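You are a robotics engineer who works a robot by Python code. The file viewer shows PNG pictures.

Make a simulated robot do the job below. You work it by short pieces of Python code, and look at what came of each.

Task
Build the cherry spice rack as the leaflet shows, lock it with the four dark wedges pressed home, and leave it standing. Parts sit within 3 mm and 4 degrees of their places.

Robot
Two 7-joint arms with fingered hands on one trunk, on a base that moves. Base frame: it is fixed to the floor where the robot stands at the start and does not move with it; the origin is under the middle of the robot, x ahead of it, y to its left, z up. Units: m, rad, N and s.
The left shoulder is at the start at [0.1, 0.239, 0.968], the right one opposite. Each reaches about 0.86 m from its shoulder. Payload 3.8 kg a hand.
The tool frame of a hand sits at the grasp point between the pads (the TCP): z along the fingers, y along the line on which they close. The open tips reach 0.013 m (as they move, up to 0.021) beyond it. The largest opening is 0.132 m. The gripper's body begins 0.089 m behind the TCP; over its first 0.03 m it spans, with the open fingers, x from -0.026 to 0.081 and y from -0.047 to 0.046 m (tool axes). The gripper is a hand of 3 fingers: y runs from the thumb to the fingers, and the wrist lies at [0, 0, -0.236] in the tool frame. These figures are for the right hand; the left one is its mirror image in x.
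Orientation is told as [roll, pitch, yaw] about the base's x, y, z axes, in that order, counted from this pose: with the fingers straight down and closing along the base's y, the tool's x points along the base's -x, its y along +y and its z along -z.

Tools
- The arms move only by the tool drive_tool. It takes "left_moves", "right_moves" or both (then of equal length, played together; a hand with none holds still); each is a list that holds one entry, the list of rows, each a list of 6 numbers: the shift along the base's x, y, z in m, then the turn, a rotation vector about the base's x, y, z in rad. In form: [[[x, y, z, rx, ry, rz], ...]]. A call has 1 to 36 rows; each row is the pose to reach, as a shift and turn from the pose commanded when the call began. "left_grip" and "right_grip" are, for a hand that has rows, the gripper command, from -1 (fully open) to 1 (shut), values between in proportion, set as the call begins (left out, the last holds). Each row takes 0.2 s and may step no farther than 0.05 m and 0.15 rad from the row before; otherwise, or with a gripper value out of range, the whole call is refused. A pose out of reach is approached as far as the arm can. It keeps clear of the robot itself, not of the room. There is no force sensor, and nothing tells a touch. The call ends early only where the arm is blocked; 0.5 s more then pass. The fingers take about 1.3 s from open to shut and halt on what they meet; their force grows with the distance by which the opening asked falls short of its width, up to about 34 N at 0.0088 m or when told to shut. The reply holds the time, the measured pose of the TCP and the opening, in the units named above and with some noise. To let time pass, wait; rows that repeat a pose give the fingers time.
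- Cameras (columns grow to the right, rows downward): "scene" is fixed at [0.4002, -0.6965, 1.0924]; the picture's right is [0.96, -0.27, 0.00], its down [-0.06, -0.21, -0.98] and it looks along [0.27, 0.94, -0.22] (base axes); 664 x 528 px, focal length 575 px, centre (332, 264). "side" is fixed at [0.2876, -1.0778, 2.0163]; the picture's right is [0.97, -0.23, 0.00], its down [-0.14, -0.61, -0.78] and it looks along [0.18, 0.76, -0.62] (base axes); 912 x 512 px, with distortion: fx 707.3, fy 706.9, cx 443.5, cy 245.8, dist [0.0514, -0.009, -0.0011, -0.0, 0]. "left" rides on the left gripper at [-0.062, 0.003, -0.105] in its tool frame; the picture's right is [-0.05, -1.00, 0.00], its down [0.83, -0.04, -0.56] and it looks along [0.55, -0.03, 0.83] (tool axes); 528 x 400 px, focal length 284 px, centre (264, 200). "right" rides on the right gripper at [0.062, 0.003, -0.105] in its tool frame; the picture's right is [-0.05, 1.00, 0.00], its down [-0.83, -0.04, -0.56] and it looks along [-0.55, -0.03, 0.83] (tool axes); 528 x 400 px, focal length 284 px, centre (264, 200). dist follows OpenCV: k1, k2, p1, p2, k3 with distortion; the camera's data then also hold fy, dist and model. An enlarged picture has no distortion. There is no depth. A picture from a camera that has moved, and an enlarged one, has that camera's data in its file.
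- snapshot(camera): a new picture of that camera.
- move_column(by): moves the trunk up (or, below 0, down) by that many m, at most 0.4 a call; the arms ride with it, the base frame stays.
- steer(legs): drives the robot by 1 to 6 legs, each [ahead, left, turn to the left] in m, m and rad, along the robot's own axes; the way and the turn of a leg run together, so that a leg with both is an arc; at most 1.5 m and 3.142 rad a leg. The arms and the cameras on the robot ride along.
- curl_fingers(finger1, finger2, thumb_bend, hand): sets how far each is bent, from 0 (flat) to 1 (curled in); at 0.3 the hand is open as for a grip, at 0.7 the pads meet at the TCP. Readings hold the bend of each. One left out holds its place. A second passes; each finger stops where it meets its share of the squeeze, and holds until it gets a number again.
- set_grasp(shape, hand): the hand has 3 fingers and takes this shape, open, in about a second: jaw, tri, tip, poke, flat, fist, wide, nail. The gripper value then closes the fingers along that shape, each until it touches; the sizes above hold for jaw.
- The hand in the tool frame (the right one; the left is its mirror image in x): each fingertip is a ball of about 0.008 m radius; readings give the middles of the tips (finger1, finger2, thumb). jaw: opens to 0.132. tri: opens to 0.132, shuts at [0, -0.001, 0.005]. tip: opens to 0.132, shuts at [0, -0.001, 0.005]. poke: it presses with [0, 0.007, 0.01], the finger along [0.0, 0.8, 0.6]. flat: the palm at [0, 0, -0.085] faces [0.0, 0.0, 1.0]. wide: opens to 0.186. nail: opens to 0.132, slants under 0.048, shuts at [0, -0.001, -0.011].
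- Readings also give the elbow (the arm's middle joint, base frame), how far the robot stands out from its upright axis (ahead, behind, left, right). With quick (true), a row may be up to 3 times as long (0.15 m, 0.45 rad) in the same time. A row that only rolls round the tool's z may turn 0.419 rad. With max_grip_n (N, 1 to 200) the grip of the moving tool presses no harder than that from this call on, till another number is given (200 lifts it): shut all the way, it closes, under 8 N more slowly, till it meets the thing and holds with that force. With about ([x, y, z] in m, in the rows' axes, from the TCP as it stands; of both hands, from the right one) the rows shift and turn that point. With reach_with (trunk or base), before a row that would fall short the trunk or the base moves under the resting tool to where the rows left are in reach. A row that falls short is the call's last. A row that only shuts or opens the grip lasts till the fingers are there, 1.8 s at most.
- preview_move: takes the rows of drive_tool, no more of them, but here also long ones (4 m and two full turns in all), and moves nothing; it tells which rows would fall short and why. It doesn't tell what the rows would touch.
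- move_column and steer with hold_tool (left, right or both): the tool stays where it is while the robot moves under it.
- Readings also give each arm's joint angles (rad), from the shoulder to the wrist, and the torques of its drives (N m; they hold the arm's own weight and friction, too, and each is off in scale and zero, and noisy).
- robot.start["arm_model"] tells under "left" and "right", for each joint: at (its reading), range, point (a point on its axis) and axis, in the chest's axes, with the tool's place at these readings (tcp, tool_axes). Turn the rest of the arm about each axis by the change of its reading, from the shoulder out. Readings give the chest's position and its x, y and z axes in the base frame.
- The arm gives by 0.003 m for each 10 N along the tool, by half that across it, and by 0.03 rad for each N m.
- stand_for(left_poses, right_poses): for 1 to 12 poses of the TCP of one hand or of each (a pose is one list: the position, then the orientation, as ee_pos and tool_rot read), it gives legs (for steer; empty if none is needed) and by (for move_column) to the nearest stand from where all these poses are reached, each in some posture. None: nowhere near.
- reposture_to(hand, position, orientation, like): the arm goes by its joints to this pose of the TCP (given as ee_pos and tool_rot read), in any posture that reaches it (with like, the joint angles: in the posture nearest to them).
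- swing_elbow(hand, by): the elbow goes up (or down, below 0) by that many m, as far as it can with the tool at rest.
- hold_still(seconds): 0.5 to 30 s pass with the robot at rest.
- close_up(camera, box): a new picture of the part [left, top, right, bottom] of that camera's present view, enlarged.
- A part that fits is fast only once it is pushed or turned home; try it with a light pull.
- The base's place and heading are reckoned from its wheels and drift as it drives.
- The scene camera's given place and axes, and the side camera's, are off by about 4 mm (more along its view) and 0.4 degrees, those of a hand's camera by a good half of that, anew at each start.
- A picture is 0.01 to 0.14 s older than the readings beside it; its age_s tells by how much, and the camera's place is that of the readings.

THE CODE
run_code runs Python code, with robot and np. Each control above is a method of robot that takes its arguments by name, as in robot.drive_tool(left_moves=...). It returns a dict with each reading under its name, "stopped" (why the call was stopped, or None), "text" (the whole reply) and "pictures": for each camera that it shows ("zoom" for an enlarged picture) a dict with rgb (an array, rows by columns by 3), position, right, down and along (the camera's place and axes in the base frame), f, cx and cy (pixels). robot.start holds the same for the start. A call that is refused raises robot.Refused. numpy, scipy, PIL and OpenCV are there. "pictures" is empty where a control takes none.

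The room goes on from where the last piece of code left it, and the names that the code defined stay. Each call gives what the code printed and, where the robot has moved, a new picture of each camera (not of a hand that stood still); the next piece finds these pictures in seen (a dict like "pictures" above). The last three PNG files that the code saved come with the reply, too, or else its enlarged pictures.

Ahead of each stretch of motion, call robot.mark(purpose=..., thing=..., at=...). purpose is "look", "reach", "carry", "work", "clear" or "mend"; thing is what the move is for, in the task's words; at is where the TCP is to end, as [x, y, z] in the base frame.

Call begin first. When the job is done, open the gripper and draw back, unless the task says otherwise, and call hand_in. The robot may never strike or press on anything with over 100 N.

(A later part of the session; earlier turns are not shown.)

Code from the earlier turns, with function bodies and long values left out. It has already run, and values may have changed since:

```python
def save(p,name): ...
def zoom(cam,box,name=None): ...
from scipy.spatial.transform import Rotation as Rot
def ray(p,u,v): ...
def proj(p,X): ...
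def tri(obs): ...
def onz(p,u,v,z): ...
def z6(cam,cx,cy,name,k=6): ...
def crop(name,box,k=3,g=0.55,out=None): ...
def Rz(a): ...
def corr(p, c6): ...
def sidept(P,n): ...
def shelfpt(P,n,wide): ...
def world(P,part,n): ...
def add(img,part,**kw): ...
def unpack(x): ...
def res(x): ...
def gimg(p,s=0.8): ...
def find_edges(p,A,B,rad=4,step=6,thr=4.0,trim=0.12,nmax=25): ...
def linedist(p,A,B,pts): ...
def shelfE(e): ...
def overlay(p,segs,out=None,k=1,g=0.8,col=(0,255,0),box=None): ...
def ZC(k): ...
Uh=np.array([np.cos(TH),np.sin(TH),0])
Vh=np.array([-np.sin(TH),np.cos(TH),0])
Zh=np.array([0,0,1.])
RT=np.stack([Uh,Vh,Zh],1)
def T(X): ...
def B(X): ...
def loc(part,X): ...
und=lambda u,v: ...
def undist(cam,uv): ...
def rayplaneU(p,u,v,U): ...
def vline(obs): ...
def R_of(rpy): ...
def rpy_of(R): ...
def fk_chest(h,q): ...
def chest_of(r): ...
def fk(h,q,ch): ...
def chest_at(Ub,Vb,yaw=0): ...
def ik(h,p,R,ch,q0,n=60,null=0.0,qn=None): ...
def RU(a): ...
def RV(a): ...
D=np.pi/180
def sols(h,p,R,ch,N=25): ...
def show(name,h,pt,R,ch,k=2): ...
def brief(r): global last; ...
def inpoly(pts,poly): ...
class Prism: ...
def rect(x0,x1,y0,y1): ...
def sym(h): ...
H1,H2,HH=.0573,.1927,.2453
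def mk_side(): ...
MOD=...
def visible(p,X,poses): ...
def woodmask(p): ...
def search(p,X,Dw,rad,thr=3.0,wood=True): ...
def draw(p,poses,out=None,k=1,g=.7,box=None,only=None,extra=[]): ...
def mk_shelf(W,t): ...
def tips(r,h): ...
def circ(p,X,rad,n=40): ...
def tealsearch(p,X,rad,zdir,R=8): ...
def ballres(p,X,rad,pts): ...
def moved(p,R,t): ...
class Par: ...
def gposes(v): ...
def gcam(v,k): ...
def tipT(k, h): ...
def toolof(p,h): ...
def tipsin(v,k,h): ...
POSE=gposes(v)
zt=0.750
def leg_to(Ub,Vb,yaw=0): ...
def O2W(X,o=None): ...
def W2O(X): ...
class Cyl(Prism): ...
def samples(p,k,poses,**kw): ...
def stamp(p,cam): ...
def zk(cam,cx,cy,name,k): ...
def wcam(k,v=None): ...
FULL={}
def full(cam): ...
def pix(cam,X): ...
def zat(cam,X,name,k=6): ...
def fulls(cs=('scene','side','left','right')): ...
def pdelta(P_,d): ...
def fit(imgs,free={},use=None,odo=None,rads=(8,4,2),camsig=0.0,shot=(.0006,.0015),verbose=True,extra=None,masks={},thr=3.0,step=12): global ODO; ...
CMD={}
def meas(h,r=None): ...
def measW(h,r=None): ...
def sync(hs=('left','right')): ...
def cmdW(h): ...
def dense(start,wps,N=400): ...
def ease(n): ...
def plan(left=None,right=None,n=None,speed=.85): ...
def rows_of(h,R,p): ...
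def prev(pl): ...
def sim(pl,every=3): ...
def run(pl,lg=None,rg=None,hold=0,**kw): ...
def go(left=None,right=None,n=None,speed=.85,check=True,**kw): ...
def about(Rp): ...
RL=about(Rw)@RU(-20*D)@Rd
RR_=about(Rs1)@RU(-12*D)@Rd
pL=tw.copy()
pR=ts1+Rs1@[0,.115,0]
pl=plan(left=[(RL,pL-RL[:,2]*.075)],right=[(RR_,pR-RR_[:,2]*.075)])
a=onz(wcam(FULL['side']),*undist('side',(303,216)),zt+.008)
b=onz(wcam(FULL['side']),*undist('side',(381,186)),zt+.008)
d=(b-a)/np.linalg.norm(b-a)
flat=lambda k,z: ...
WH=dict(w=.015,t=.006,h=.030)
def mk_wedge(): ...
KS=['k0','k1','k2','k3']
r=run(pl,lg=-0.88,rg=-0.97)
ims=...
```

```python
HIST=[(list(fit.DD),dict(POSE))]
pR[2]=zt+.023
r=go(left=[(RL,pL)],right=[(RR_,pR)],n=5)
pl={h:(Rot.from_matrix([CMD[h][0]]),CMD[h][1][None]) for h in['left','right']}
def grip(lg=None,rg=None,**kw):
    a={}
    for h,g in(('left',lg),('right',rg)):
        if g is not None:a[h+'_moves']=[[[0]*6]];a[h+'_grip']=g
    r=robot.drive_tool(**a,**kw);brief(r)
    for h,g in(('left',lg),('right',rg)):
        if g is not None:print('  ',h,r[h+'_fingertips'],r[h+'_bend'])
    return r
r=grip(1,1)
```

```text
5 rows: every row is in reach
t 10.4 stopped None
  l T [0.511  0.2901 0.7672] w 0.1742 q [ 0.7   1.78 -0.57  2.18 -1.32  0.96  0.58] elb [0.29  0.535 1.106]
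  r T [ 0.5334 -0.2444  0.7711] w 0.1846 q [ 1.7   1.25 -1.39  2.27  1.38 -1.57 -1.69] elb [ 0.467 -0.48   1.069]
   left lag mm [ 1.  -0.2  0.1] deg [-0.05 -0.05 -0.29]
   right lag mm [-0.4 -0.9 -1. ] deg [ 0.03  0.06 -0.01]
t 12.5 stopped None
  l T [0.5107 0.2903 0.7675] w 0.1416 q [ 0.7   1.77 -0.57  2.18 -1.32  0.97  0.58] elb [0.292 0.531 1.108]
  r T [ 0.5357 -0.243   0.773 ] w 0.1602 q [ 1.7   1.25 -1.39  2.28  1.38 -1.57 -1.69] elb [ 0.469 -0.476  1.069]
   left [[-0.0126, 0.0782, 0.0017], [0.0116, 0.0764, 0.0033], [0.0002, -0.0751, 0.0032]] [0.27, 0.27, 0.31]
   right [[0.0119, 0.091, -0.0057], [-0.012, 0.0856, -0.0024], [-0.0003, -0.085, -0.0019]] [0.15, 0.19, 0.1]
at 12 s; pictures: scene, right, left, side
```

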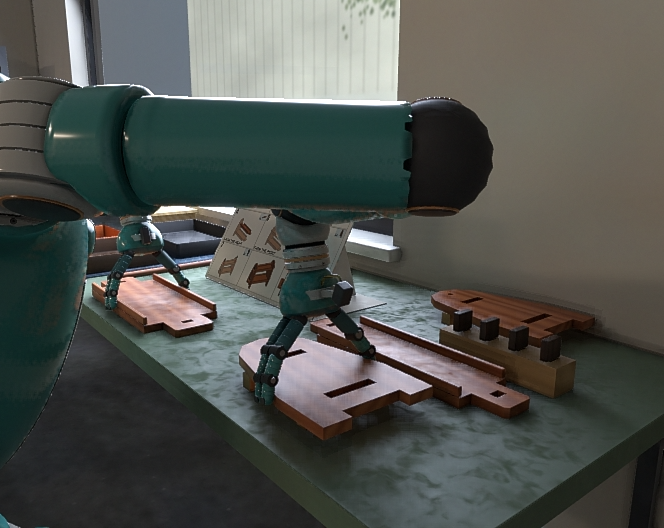

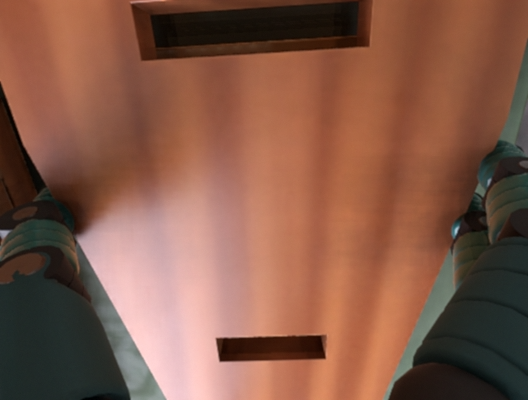

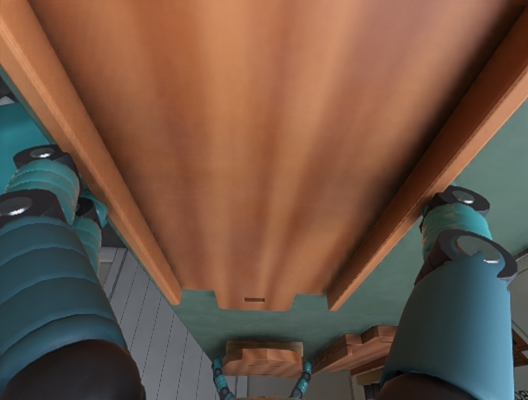

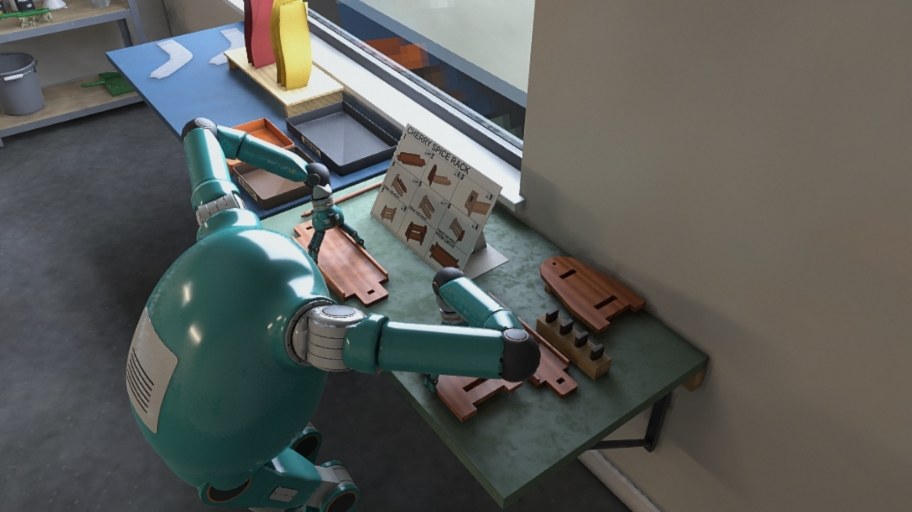

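```python
fulls()
ims=[zk('right',250,60,'r9',1.9),zk('right',270,330,'r10',2),zk('left',255,290,'l8_',3),zat('scene',POSE['s1'][1]+Vh*.04,'sa',4),zat('scene',POSE['w'][1]-Vh*.15,'sb',6),zat('side',POSE['w'][1]-Vh*.1,'da',6),zat('side',POSE['s1'][1]+Vh*.04,'db',6)]
fit(ims,{'s1':(.002,.02),'w':(.002,.02)},use=['s1','w'],rads=(10,5,2),camsig=1)
HOLD={}
def hold(h,part):
    R,p=cmdW(h);Rp,tp=POSE[part];HOLD[h]=(part,R.T@Rp,R.T@(tp-p))
def follow(hs=None):
    for h,(part,Rr,tr) in HOLD.items():
        if hs is None or h in hs:R,p=cmdW(h);POSE[part]=(R@Rr,p+R@tr)
def hand_for(h,Rp,tp):
    part,Rr,tr=HOLD[h];R=Rp@Rr.T;return R,tp-R@tr
hold('left','w');hold('right','s1')
UR,VR=0.54,-0.03   # rack centre line; inner face of the first side
Rs_up=RU(np.pi/2)@RT
S1GOAL=(Rs_up,B([UR,VR-.0075,zt+.002]))
gR=hand_for('right',*S1GOAL);gL=hand_for('left',RT,B([UR,VR+.2048+.012,zt+.002+H1]))
Rr0,pr0=cmdW('right');Rl0,pl0=cmdW('left')
wr=[(Rr0,pr0+Zh*.04),(RU(25*D)@Rr0,pr0+Zh*.105+Vh*.035),(RU(65*D)@Rr0,gR[1]+Zh*.045-Vh*.07),(gR[0],gR[1]+Zh*.012-Vh*.008),gR]
wl=[(Rl0,pl0+Zh*.03),(gL[0],gL[1]+Vh*.07),gL]
pl=plan(left=wl,right=wr,speed=.6);prev(pl);sim(pl)
def lowest(h,pl):
    part,Rr,tr=HOLD[h];V_=np.array([e[0] for pr in MOD[part] for e in pr.edges()]);out=[]
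    for R,p in zip(*pl[h]):
        R=R.as_matrix();X=T(O2W((V_@Rr.T+tr)@R.T+p));i=X[:,2].argmin();out.append(np.r_[X[i,1],X[i,2]-zt,X[:,1].min(),X[:,1].max()])
    return np.array(out)
print(np.hstack([lowest('right',pl),lowest('left',pl)]).round(3))
```

```text
s1 moved [-0.83 -0.85  0.14] [-0.02  0.05 -0.02] sd [0.59 0.61 0.6 ] [0.05 0.06 0.05]
  w moved [-0.7  -0.56  0.11] [0.03 0.2  0.08] sd [0.72 0.7  0.67] [0.05 0.07 0.08]
  pts [('r9', 's1', 46, 46), ('r10', 's1', 45, 43), ('l8_', 's1', 15, 15), ('l8_', 'w', 47, 42), ('sa', 's1', 151, 150), ('sb', 'w', 106, 93), ('da', 'w', 67, 66), ('db', 's1', 110, 108)]
  cam {'right[ 0.599  -0.0551  0.8881]': [-0.1, -0.0, -0.0, 0.8, -0.5, -0.5], 'right': [-0.3, -0.0, -0.0, 0.4, -0.2, -0.2], 'left[0.3203 0.5505 0.8448]': [-0.0, -0.0, -0.2, 0.1, 0.6, 1.3], 'left': [-0.0, -0.1, -0.5, 0.1, 0.2, 0.6], 'scene': [0.0, 0.0, -0.1, -0.3, -0.0, 0.5], 'side': [0.1, 0.2, 0.3, -0.3, -0.0, 0.2]}
22 rows: every row is in reach
   l 0 [ 0.7   1.79 -0.57  2.19 -1.31  0.95  0.59] elb [0.29 0.53 1.11] err 0.0000
   l 3 [ 0.7   1.85 -0.53  2.2  -1.24  0.96  0.57] elb [0.29 0.53 1.13] err 0.0000
   l 6 [ 0.74  1.83 -0.5   2.2  -1.23  1.02  0.6 ] elb [0.29 0.53 1.13] err 0.0000
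   l 9 [ 0.83  1.72 -0.49  2.17 -1.28  1.13  0.69] elb [0.3  0.53 1.1 ] err 0.0000
   l 12 [ 0.93  1.63 -0.52  2.17 -1.34  1.21  0.77] elb [0.32 0.53 1.07] err 0.0000
   l 15 [ 1.01  1.56 -0.57  2.19 -1.4   1.24  0.86] elb [0.34 0.52 1.06] err 0.0000
   l 18 [ 1.08  1.5  -0.62  2.22 -1.44  1.26  0.95] elb [0.35 0.52 1.05] err 0.0000
   l 21 [ 1.13  1.47 -0.67  2.25 -1.47  1.26  1.01] elb [0.36 0.51 1.04] err 0.0000
   r 0 [ 1.73  1.26 -1.4   2.28  1.41 -1.57 -1.69] elb [ 0.47 -0.48  1.08] err 0.0000
   r 3 [ 1.83  1.42 -1.32  2.32  1.61 -1.49 -1.8 ] elb [ 0.44 -0.5   1.12] err 0.0000
   r 6 [ 1.8   1.55 -1.22  2.32  1.79 -1.29 -1.94] elb [ 0.4  -0.52  1.13] err 0.0000
   r 9 [ 1.71  1.61 -1.14  2.31  1.94 -1.08 -2.08] elb [ 0.38 -0.54  1.13] err 0.0000
   r 12 [ 1.58  1.6  -1.06  2.29  2.07 -0.86 -2.2 ] elb [ 0.38 -0.54  1.11] err 0.0000
   r 15 [ 1.36  1.52 -0.93  2.27  2.18 -0.66 -2.37] elb [ 0.39 -0.54  1.08] err 0.0000
   r 18 [ 1.    1.3  -0.69  2.21  2.19 -0.59 -2.56] elb [ 0.38 -0.53  0.98] err 0.0000
   r 21 [ 0.8   1.   -0.53  2.13  2.03 -0.69 -2.61] elb [ 0.36 -0.49  0.89] err 0.0000
[[-0.126  0.032 -0.361 -0.088  0.139  0.003  0.084  0.494]
 [-0.126  0.053 -0.361 -0.088  0.139  0.008  0.084  0.494]
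 [-0.36   0.068 -0.361 -0.087  0.139  0.016  0.084  0.494]
 [-0.354  0.074 -0.356 -0.084  0.139  0.023  0.084  0.494]
 [-0.345  0.078 -0.348 -0.079  0.139  0.031  0.084  0.494]
 [-0.333  0.079 -0.338 -0.073  0.136  0.037  0.081  0.491]
 [-0.32   0.079 -0.326 -0.069  0.132  0.041  0.077  0.487]
 [-0.306  0.077 -0.313 -0.065  0.127  0.045  0.072  0.482]
 [-0.29   0.074 -0.298 -0.06   0.123  0.047  0.068  0.477]
 [-0.271  0.072 -0.28  -0.055  0.117  0.05   0.062  0.472]
 [-0.25   0.07  -0.261 -0.05   0.112  0.051  0.057  0.466]
 [-0.228  0.068 -0.24  -0.045  0.05   0.052  0.05   0.46 ]
 [-0.206  0.065 -0.218 -0.04   0.043  0.052  0.043  0.452]
 [-0.183  0.062 -0.196 -0.037  0.035  0.052  0.035  0.445]
 [-0.16   0.059 -0.174 -0.034  0.028  0.052  0.028  0.437]
 [-0.138  0.055 -0.152 -0.034  0.02   0.052  0.02   0.43 ]
 [-0.117  0.048 -0.131 -0.035  0.012  0.052  0.012  0.422]
 [-0.096  0.041 -0.111 -0.036  0.005  0.052  0.005  0.414]
 [-0.074  0.031 -0.089 -0.038 -0.003  0.052 -0.003  0.407]
 [-0.052  0.021 -0.066 -0.038 -0.01   0.052 -0.01   0.399]
 [-0.035  0.011 -0.05  -0.035 -0.015  0.052 -0.015  0.394]
 [-0.03   0.002 -0.045 -0.03  -0.018  0.052 -0.018  0.392]]
at 12 s; pictures: scene, side, 106_zoom.png, 107_zoom.png, 108_zoom.png
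```

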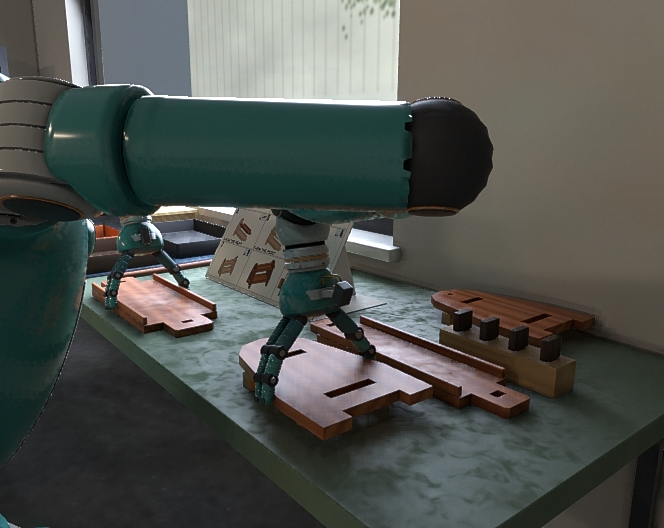

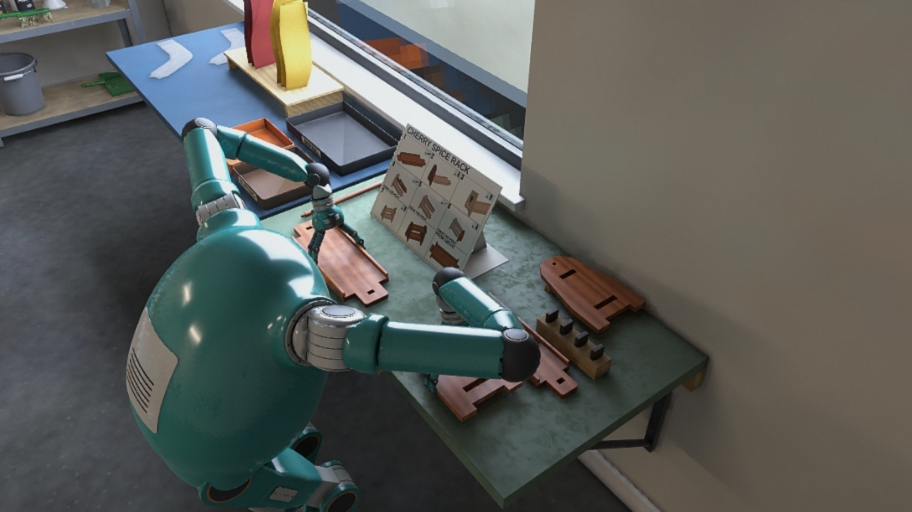

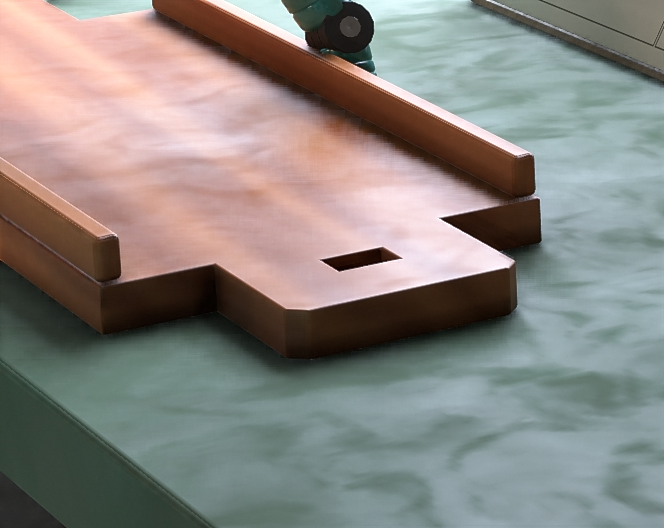

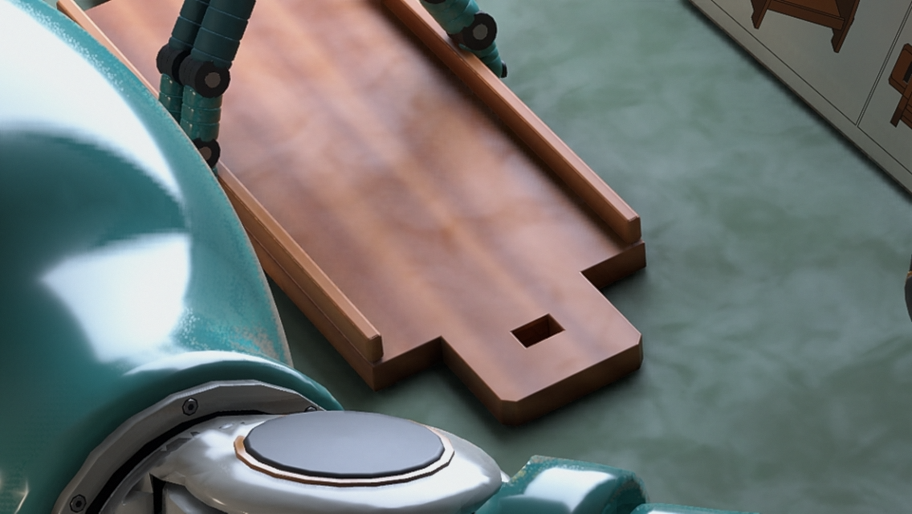

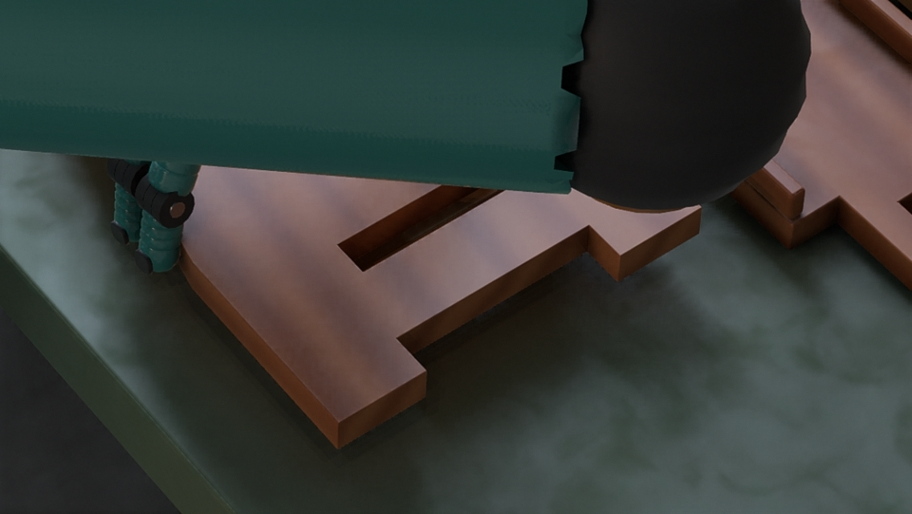

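```python
robot.mark(purpose='carry',thing='lower shelf and first side, to the place of assembly',at=list(W2O(gR[1])))
r=go(left=[(Rl0,pl0+Zh*.025)],right=[(Rr0,pr0+Zh*.035)],n=4)
follow();fulls()
ims=[zk('right',250,60,'r9',1.9),zk('right',270,330,'r10',2),zk('left',255,290,'l8_',3),zat('scene',POSE['s1'][1]+Vh*.04,'sa',4),zat('scene',POSE['w'][1]-Vh*.15,'sb',6),zat('side',POSE['w'][1]-Vh*.1,'da',6)]
fit(ims,{'s1':(.002,.02),'w':(.002,.02)},use=['s1','w'],rads=(12,6,2),camsig=1)
print(r['left_fingertips'],r['right_fingertips'])
draw(wcam('l8_',fit.v),POSE,'o1.png',1.5,only=['w']);
```

```text
4 rows: every row is in reach
t 13.7 stopped None
  l T [0.5111 0.29   0.7922] w 0.1359 q [ 0.71  1.85 -0.54  2.2  -1.24  0.96  0.56] elb [0.286 0.533 1.126]
  r T [ 0.5338 -0.2453  0.807 ] w 0.1588 q [ 1.78  1.29 -1.36  2.3   1.48 -1.6  -1.7 ] elb [ 0.467 -0.48   1.091]
   left lag mm [ 1.  -0.2  0.1] deg [ 0.    0.05 -0.27]
   right lag mm [-0.  -1.7 -0.1] deg [-0.09  0.    0.06]
  s1 moved [-0.77 -1.11 -2.07] [ 0.23  0.37 -0.18] sd [0.64 0.71 0.63] [0.05 0.07 0.06]
  w moved [ 0.13 -0.86 -0.39] [ 0.04 -0.17 -0.02] sd [0.74 0.87 0.73] [0.06 0.07 0.06]
  pts [('r9', 's1', 47, 46), ('r10', 's1', 54, 52), ('l8_', 'w', 47, 41), ('sa', 's1', 132, 130), ('sb', 'w', 109, 90), ('da', 'w', 86, 83)]
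  cam {'right[ 0.5997 -0.0566  0.9219]': [-0.1, 0.2, 0.1, 0.8, -0.5, -0.4], 'right': [-0.3, 0.4, 0.2, 0.4, -0.2, -0.2], 'left[0.3206 0.5498 0.8695]': [-0.2, 0.1, -0.2, 0.1, 0.1, 1.2], 'left': [-0.5, 0.2, -0.6, 0.0, 0.1, 0.5], 'scene': [0.3, -0.2, 0.0, -0.1, 0.2, 0.2], 'side': [0.3, 0.2, 0.0, -0.4, 0.3, 0.2]}
[[-0.0126, 0.0782, 0.0017], [0.0116, 0.0764, 0.0033], [-0.0006, -0.0761, 0.0024]] [[0.0119, 0.091, -0.0057], [-0.012, 0.0856, -0.0024], [0.0007, -0.0841, -0.0024]]
at 14 s; pictures: scene, right, left, side, o1.png
```

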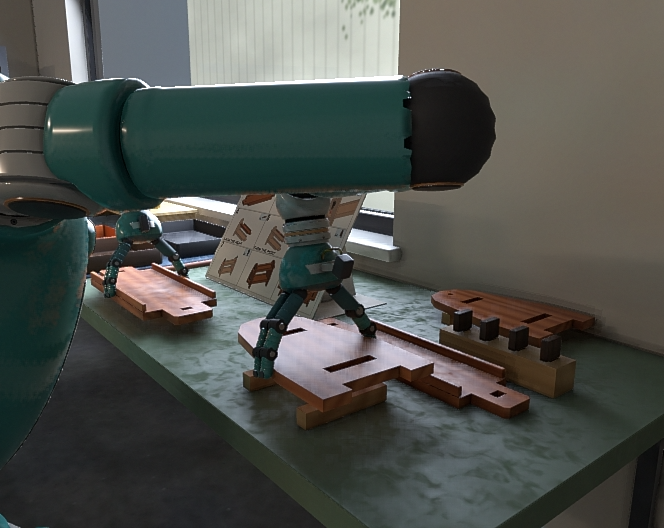

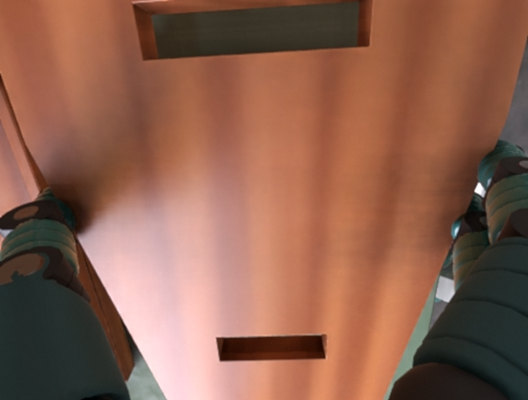

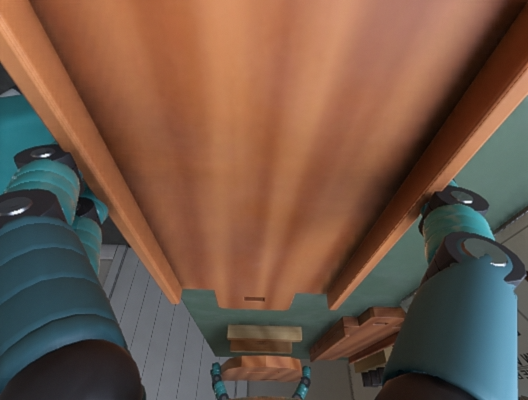

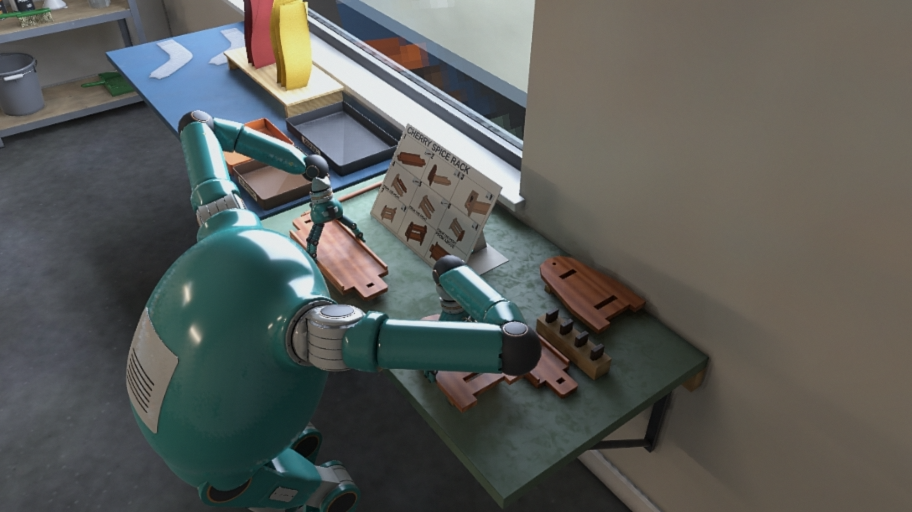

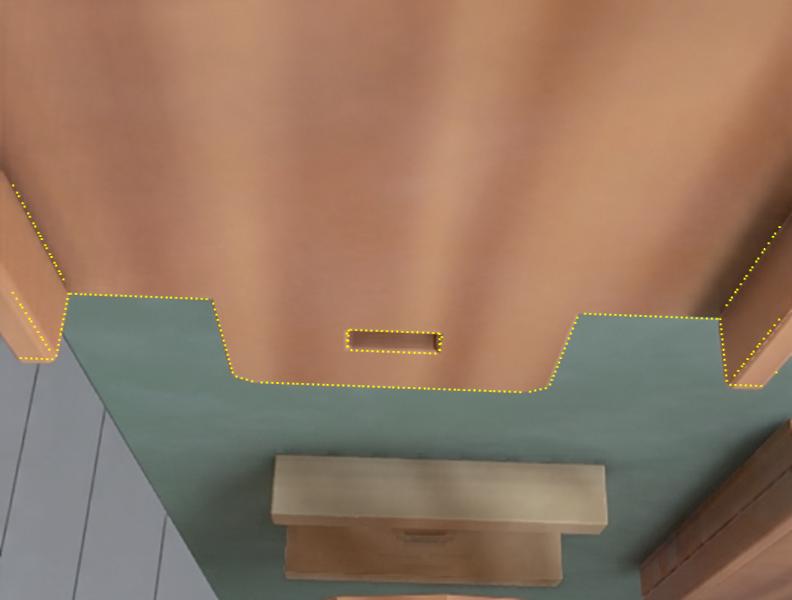

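```python
hold('left','w');hold('right','s1')
S1GOAL=(Rs_up,B([UR,VR-.0075,zt+.003]))
gR=hand_for('right',*S1GOAL);gL=hand_for('left',RT,B([UR,VR+.2048+.012,zt+.003+H1]))
wr=[(RU(25*D)@Rr0,pr0+Zh*.105+Vh*.035),(RU(65*D)@Rr0,gR[1]+Zh*.045-Vh*.07),(gR[0],gR[1]+Zh*.012-Vh*.008),gR]
wl=[(gL[0],gL[1]+Vh*.07),gL]
pl=plan(left=wl,right=wr,speed=.6)
print(np.hstack([lowest('right',pl),lowest('left',pl)]).round(3)[::2])
if prev(pl):
    r=run(pl);follow();fulls()
```

```text
[[-0.361  0.057 -0.361 -0.087  0.082  0.026  0.082  0.492]
 [-0.348  0.069 -0.351 -0.079  0.077  0.034  0.077  0.487]
 [-0.326  0.076 -0.331 -0.071  0.07   0.042  0.07   0.48 ]
 [-0.297  0.073 -0.305 -0.063  0.062  0.05   0.062  0.471]
 [-0.258  0.069 -0.268 -0.053  0.05   0.053  0.05   0.46 ]
 [-0.213  0.065 -0.224 -0.043  0.037  0.053  0.037  0.447]
 [-0.165  0.059 -0.179 -0.036  0.023  0.053  0.023  0.433]
 [-0.12   0.05  -0.135 -0.035  0.01   0.053  0.01   0.419]
 [-0.076  0.033 -0.091 -0.038 -0.004  0.053 -0.004  0.405]
 [-0.035  0.012 -0.05  -0.035 -0.016  0.053 -0.016  0.394]]
20 rows: every row is in reach
t 18.3 stopped None
  l T [0.5421 0.1884 0.8198] w 0.1359 q [ 1.08  1.44 -0.6   2.23 -1.48  1.31  1.  ] elb [0.367 0.512 1.035]
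  r T [ 0.5427 -0.0314  0.8693] w 0.159 q [ 0.92  1.15 -0.72  2.14  2.24 -0.53 -2.77] elb [ 0.377 -0.515  0.931]
   left lag mm [ 0.6 -0.7 -0.2] deg [ 0.08  0.09 -0.32]
   right lag mm [-0.3  0.1  0.3] deg [-0.1  -0.14  0.03]
at 18 s; pictures: scene, right, left, side
```

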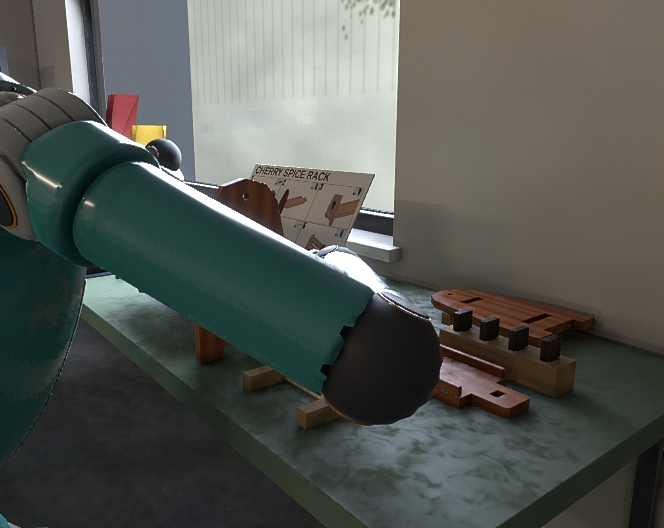

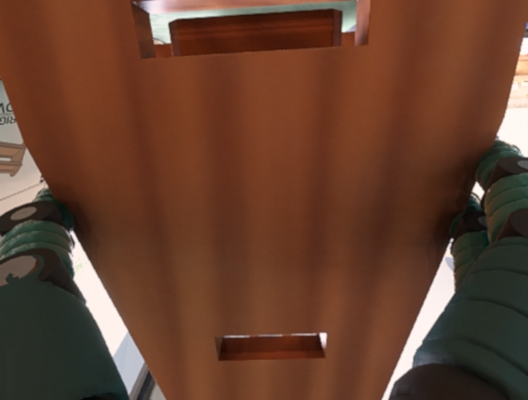

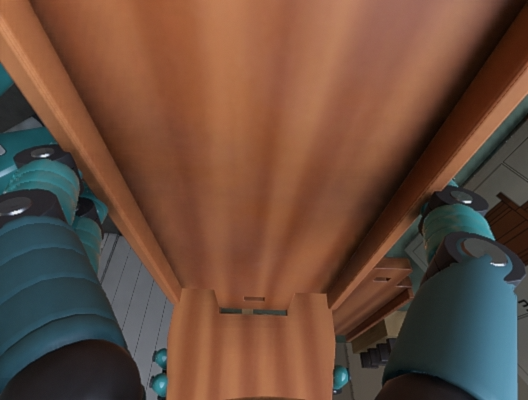

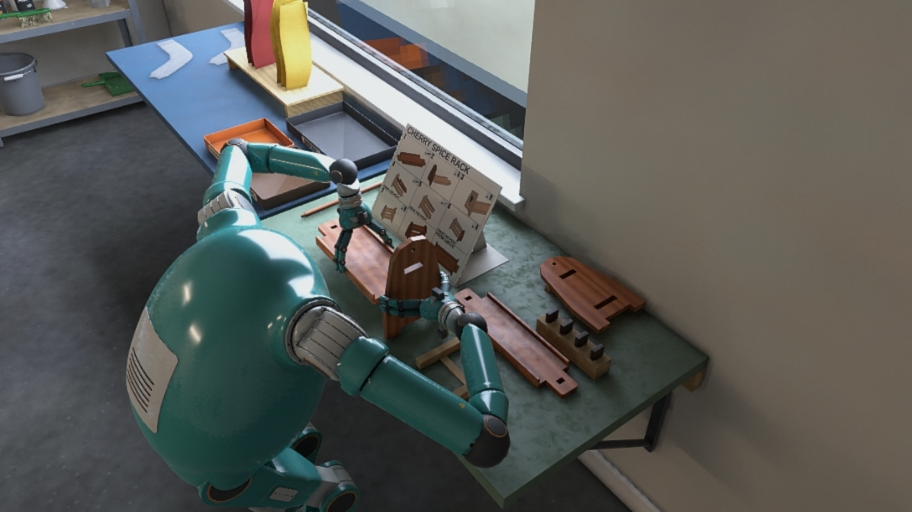

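```python
def rel(side,shelf,h,end,inner):
    # tenon end centre and shelf axes in the side's frame: across, height offset, gap to the inner face
    Rs,ts=POSE[side];Rw,tw=POSE[shelf];e=Rs.T@(tw+Rw@[0,end*.2048,0]-ts)
    Rrel=Rs.T@Rw@(Rs_up.T@RT).T
    ang=T(Rs@Rot.from_matrix(Rrel).as_rotvec())/D
    print('  tenon end vs slot: across %.2f  up %.2f  gap %.2f mm; turn about U,V,Z'%(e[0]*1e3,(e[1]-h)*1e3,(inner*e[2]-.0075)*1e3),ang.round(2));return e
def state(k):
    R,t=POSE[k];print('  ',k,T(t),(T(Rot.from_matrix(R@(Rs_up if k[0]=='s' else RT).T).as_rotvec())/D).round(2))
ims=[zk('right',250,50,'r9',2.1),zk('right',270,330,'r10',2),zk('left',255,325,'l8_',2.8),zk('left',255,310,'l9_',5.5),zat('side',POSE['s1'][1]+Zh*.18,'da',6),zat('side',POSE['w'][1]+Vh*.05,'db',6),zat('scene',POSE['s1'][1]+Zh*.22,'sa',6),zat('scene',POSE['s1'][1]-Uh*.06+Zh*.02,'sb',6)]
fit(ims,{'s1':(.002,.02),'w':(.002,.02)},use=['s1','w'],rads=(8,4,2),camsig=1)
rel('s1','w',H1,-1,-1);state('s1');state('w')
draw(wcam('r9',fit.v),POSE,'o1.png',2,.5,only=['w','s1']);draw(wcam('l9_',fit.v),POSE,'o2.png',2,only=['w','s1']);draw(wcam('da',fit.v),POSE,'o3.png',1.3,only=['w','s1']);
```

```text
s1 moved [0.39 0.02 0.27] [ 0.28 -0.01 -0.11] sd [0.61 0.59 0.6 ] [0.06 0.05 0.09]
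  w moved [ 0.68 -0.4  -0.12] [ 0.07  0.05 -0.05] sd [0.64 0.61 0.62] [0.05 0.09 0.06]
  pts [('r9', 's1', 43, 32), ('r9', 'w', 16, 15), ('r10', 's1', 51, 43), ('l8_', 's1', 27, 27), ('l8_', 'w', 38, 35), ('l9_', 's1', 16, 11), ('l9_', 'w', 56, 50), ('da', 's1', 103, 92), ('da', 'w', 24, 20), ('db', 's1', 100, 87), ('db', 'w', 49, 47), ('sa', 's1', 58, 41), ('sb', 's1', 32, 32)]
  cam {'right[0.5547 0.0726 0.8311]': [-0.2, -0.3, 0.0, 0.0, -0.3, 0.6], 'right': [-0.7, -0.9, 0.1, 0.0, -0.1, 0.3], 'left[0.3894 0.4693 0.8983]': [-0.2, -0.1, -0.3, -0.5, 1.1, 0.5], 'left': [-0.6, -0.3, -0.8, -0.2, 0.5, 0.2], 'side': [-0.2, 0.0, -0.4, -0.2, 0.5, 0.3], 'scene': [0.6, -0.1, -0.8, 0.1, -0.0, 0.4]}
  tenon end vs slot: across 0.08  up -0.73  gap 11.86 mm; turn about U,V,Z [-0.21  0.06  0.06]
   s1 [ 0.5404 -0.0375  0.7533] [ 0.28 -0.01 -0.11]
   w [0.5407 0.1864 0.8102] [ 0.07  0.05 -0.05]
at 18 s; pictures: o1.png, o2.png, o3.png
```

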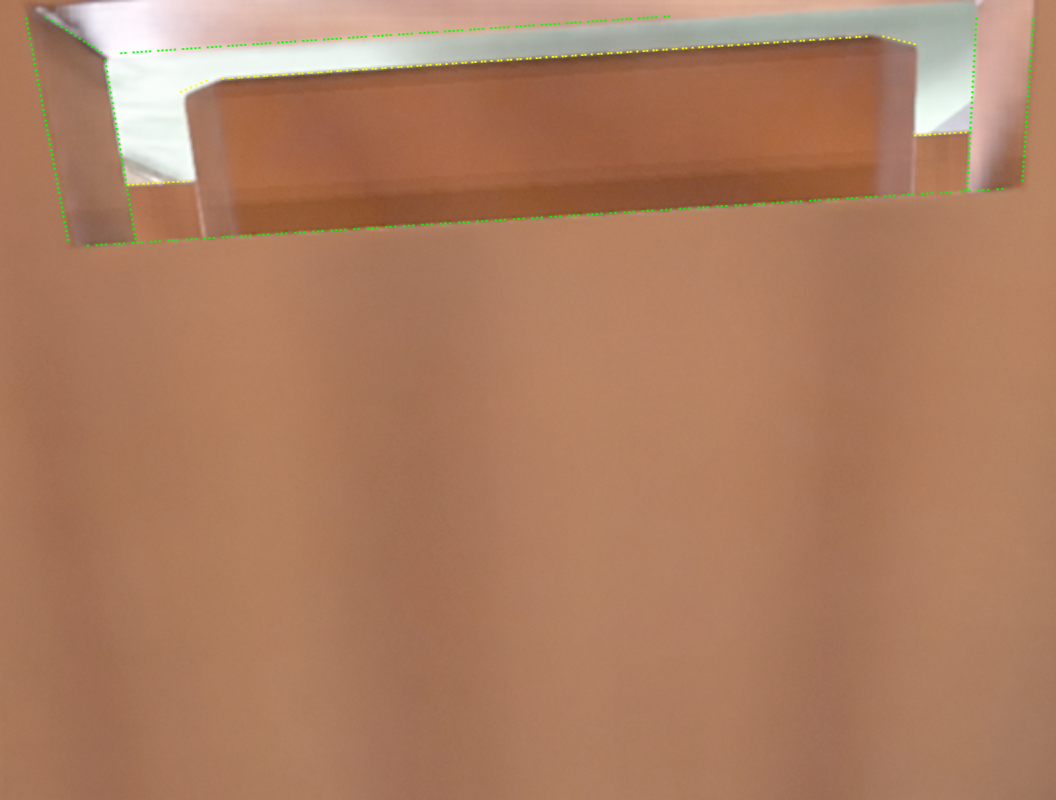

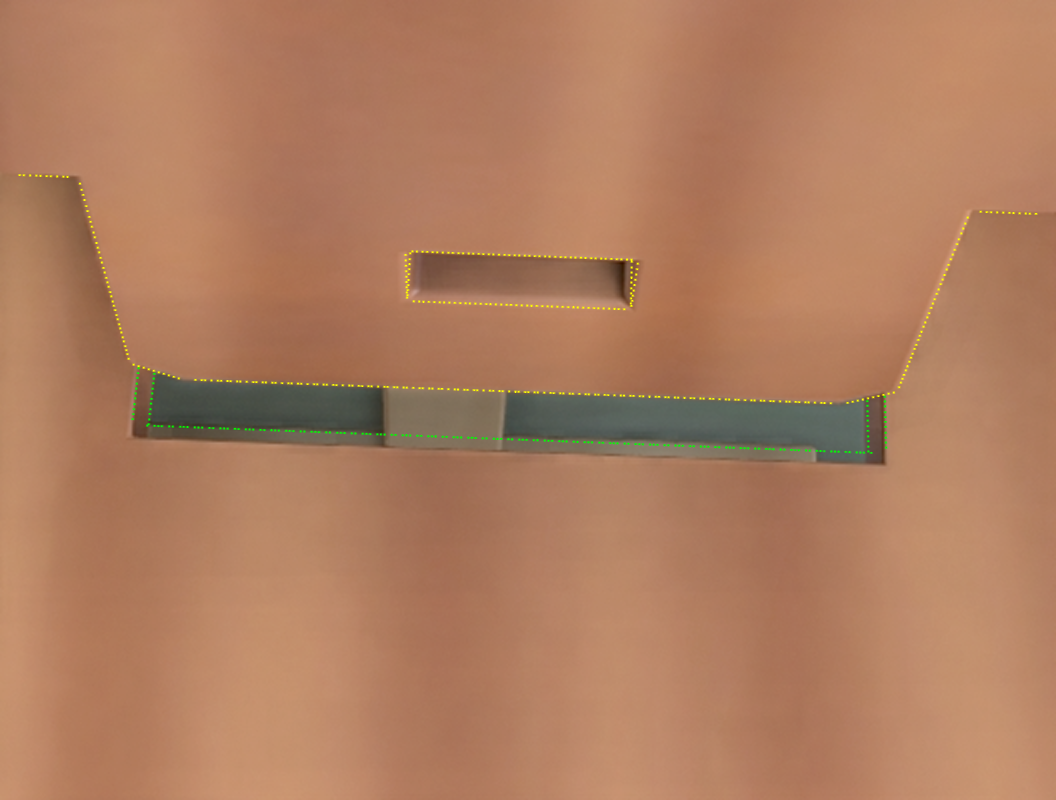

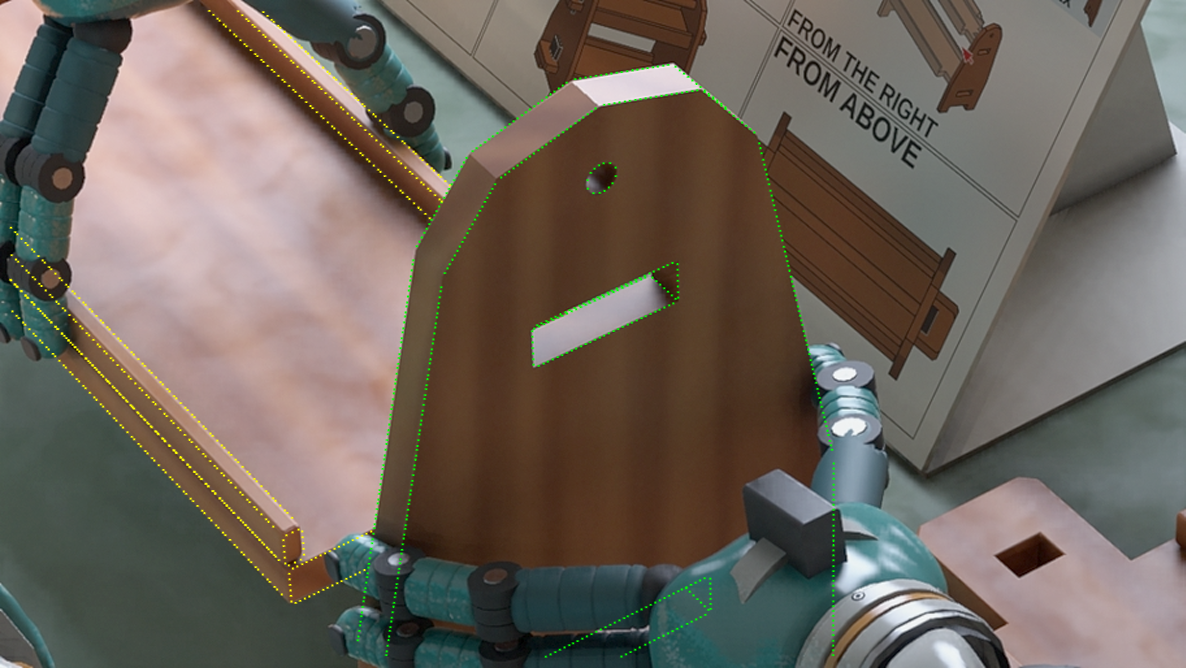

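```python
POSE['s1']=pdelta(POSE['s1'],np.array([0,0,.0007,0,0,0]))
mk={'l9_':[(70,205,412,235)],'l8_':[]}
ims2=['r9','r10','l9_','da','db','sa','sb','l8_']
for sh in[(.0015,.004),(.003,.008)]:
    fit(ims2,{'s1':(.002,.02),'w':(.002,.02)},use=['s1','w'],rads=(7,4,2),camsig=1,shot=sh,masks=mk)
    rel('s1','w',H1,-1,-1);state('s1');state('w')
draw(wcam('r9',fit.v),POSE,'o1.png',2.5,.5,only=['w','s1'],box=[0,0,528,140]);draw(wcam('l9_',fit.v),POSE,'o2.png',3,only=['w','s1'],box=[40,150,480,260]);draw(wcam('r10',fit.v),POSE,'o3.png',2.5,only=['w','s1'],box=[100,150,430,330]);
```

```text
s1 moved [ 0.16  0.02 -0.79] [-0.14  0.01 -0.11] sd [0.73 0.69 0.71] [0.07 0.06 0.09]
  w moved [ 0.42  1.88 -0.74] [-0.01 -0.06 -0.04] sd [0.76 0.7  0.74] [0.05 0.1  0.06]
  pts [('r9', 's1', 43, 34), ('r9', 'w', 17, 16), ('r10', 's1', 51, 45), ('l9_', 's1', 10, 10), ('l9_', 'w', 53, 49), ('da', 's1', 104, 94), ('da', 'w', 24, 22), ('db', 's1', 101, 90), ('db', 'w', 49, 47), ('sa', 's1', 58, 45), ('sb', 's1', 32, 32), ('l8_', 's1', 31, 31), ('l8_', 'w', 38, 35)]
  cam {'right[0.5547 0.0726 0.8311]': [-0.7, -0.7, 0.2, 3.5, -1.1, 0.5], 'right': [-0.3, -0.3, 0.1, 0.2, -0.1, 0.0], 'left[0.3894 0.4693 0.8983]': [-0.5, -1.1, -0.9, -0.1, 2.3, 2.2], 'left': [-0.2, -0.5, -0.4, -0.0, 0.1, 0.1], 'side': [0.1, -0.0, -0.8, 0.0, 0.2, 0.5], 'scene': [0.5, -0.1, -0.5, 0.1, 0.0, -0.1]}
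  tenon end vs slot: across 0.14  up -1.30  gap 13.58 mm; turn about U,V,Z [-0.08 -0.    0.12]
   s1 [ 0.5406 -0.0375  0.7532] [ 0.14 -0.   -0.21]
   w [0.5411 0.1883 0.8094] [ 0.06 -0.01 -0.09]
  s1 moved [ 0.17  0.54 -0.45] [-0.01 -0.01 -0.02] sd [0.81 0.77 0.8 ] [0.07 0.07 0.09]
  w moved [ 0.05  0.59 -0.44] [ 0.   -0.02  0.01] sd [0.85 0.78 0.84] [0.05 0.11 0.06]
  pts [('r9', 's1', 43, 33), ('r9', 'w', 17, 16), ('r10', 's1', 52, 45), ('l9_', 's1', 10, 10), ('l9_', 'w', 54, 50), ('da', 's1', 104, 94), ('da', 'w', 24, 22), ('db', 's1', 101, 90), ('db', 'w', 49, 47), ('sa', 's1', 58, 44), ('sb', 's1', 32, 32), ('l8_', 's1', 31, 31), ('l8_', 'w', 38, 35)]
  cam {'right[0.5547 0.0726 0.8311]': [-1.1, -1.4, 0.6, 4.1, -1.3, 0.3], 'right': [-0.1, -0.2, 0.1, 0.1, -0.0, 0.0], 'left[0.3894 0.4693 0.8983]': [-1.0, -2.1, -1.4, -0.3, 4.5, 2.3], 'left': [-0.1, -0.2, -0.2, -0.0, 0.1, 0.0], 'side': [-0.0, -0.0, -0.7, -0.0, 0.2, 0.5], 'scene': [0.4, 0.1, 0.0, 0.0, -0.0, -0.2]}
  tenon end vs slot: across 0.05  up -1.31  gap 13.62 mm; turn about U,V,Z [-0.07 -0.02  0.15]
   s1 [ 0.5407 -0.0369  0.7527] [ 0.13 -0.01 -0.23]
   w [0.5412 0.1889 0.809 ] [ 0.06 -0.03 -0.09]
at 18 s; pictures: o1.png, o2.png, o3.png
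```

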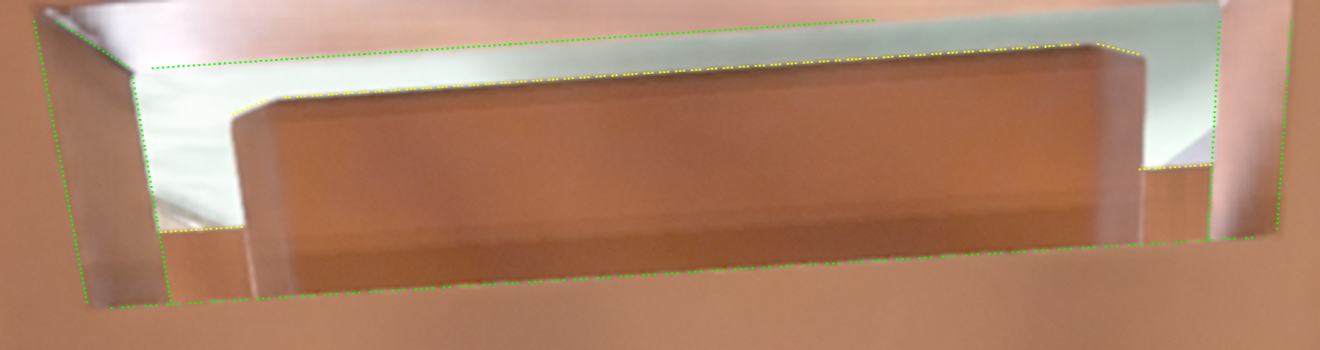

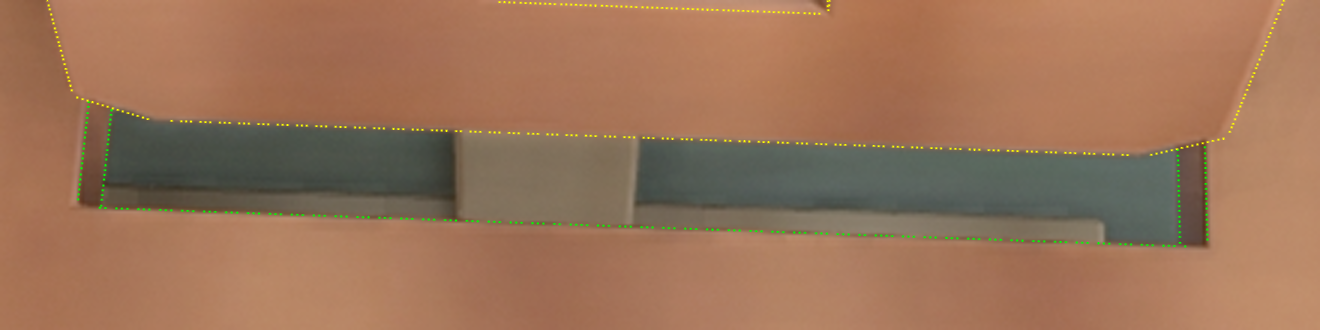

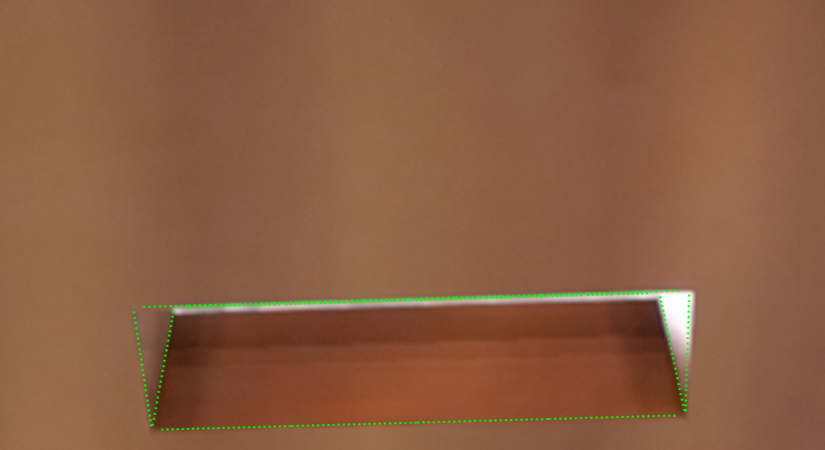

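```python
hold('left','w');hold('right','s1')
def nudge(h,d,rot=(0,0,0),about=None):
    R,p=cmdW(h);Q=Rot.from_rotvec(B(np.array(rot)*D)).as_matrix();c=p if about is None else about
    return (Q@R,c+Q@(p-c)+B(np.array(d)*1e-3))
robot.mark(purpose='work',thing='lower shelf into the first side',at=list(W2O(cmdW('left')[1]-Vh*.068)))
r=go(left=[nudge('left',[0,-11.3,1.2])],n=3,check=False);follow();fulls()
def look1():
    ims=[zk('right',250,50,'r9',2.1),zk('right',270,330,'r10',2),zk('left',255,325,'l8_',2.8),zk('left',255,310,'l9_',5.5),zat('side',POSE['s1'][1]+Zh*.18,'da',6),zat('side',POSE['w'][1]+Vh*.05,'db',6),zat('scene',POSE['s1'][1]+Zh*.22,'sa',6),zat('scene',POSE['s1'][1]-Uh*.06+Zh*.02,'sb',6)]
    fit(ims,{'s1':(.002,.02),'w':(.002,.02)},use=['s1','w'],rads=(5,3,2),camsig=1,shot=(.0015,.004))
    rel('s1','w',H1,-1,-1);state('s1');state('w')
look1()
draw(wcam('r9',fit.v),POSE,'o1.png',2.5,.5,only=['w','s1'],box=[0,0,528,140]);draw(wcam('l9_',fit.v),POSE,'o2.png',3,only=['w','s1'],box=[40,150,480,260]);crop('l9_',[40,150,480,260],3,.7,'o3.png');
```

```text
t 19.3 stopped None
  l T [0.5428 0.1782 0.8199] w 0.1359 q [ 1.11  1.4  -0.61  2.24 -1.5   1.33  1.04] elb [0.371 0.504 1.028]
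  r T [ 0.5425 -0.0314  0.8694] w 0.159 q [ 0.92  1.15 -0.72  2.14  2.24 -0.53 -2.77] elb [ 0.38  -0.513  0.934]
   left lag mm [ 1.3  0.3 -1.3] deg [ 0.25  0.09 -0.38]
  s1 moved [-0.35 -0.28 -0.16] [-0.07  0.1   0.11] sd [0.74 0.7  0.73] [0.09 0.07 0.1 ]
  w moved [-0.08 -1.04  0.95] [0.04 0.18 0.07] sd [0.76 0.71 0.74] [0.06 0.14 0.06]
  pts [('r9', 's1', 11, 9), ('r9', 'w', 4, 1), ('r10', 's1', 12, 8), ('l8_', 's1', 28, 23), ('l8_', 'w', 38, 32), ('l9_', 's1', 12, 11), ('l9_', 'w', 56, 50), ('da', 's1', 105, 94), ('da', 'w', 22, 21), ('db', 's1', 102, 94), ('db', 'w', 53, 53), ('sa', 's1', 59, 44), ('sb', 's1', 33, 33)]
  cam {'right[0.5545 0.0725 0.8314]': [-0.0, 0.0, 0.4, -1.1, 0.0, 0.4], 'right': [-0.0, 0.0, 0.2, -0.1, 0.0, 0.0], 'left[0.3927 0.4592 0.8999]': [-0.2, -1.0, -0.5, 0.0, 4.4, -1.0], 'left': [-0.1, -0.4, -0.2, 0.0, 0.3, -0.1], 'side': [-0.1, -0.0, -0.3, -0.1, 0.4, 0.3], 'scene': [0.4, 0.2, 0.2, -0.2, 0.0, 0.1]}
  tenon end vs slot: across 0.52  up 0.88  gap 1.49 mm; turn about U,V,Z [0.05 0.06 0.1 ]
   s1 [ 0.5404 -0.0372  0.7526] [ 0.06  0.09 -0.12]
   w [0.5411 0.1765 0.8111] [ 0.11  0.15 -0.02]
at 19 s; pictures: scene, left, side, o1.png, o2.png, o3.png
```

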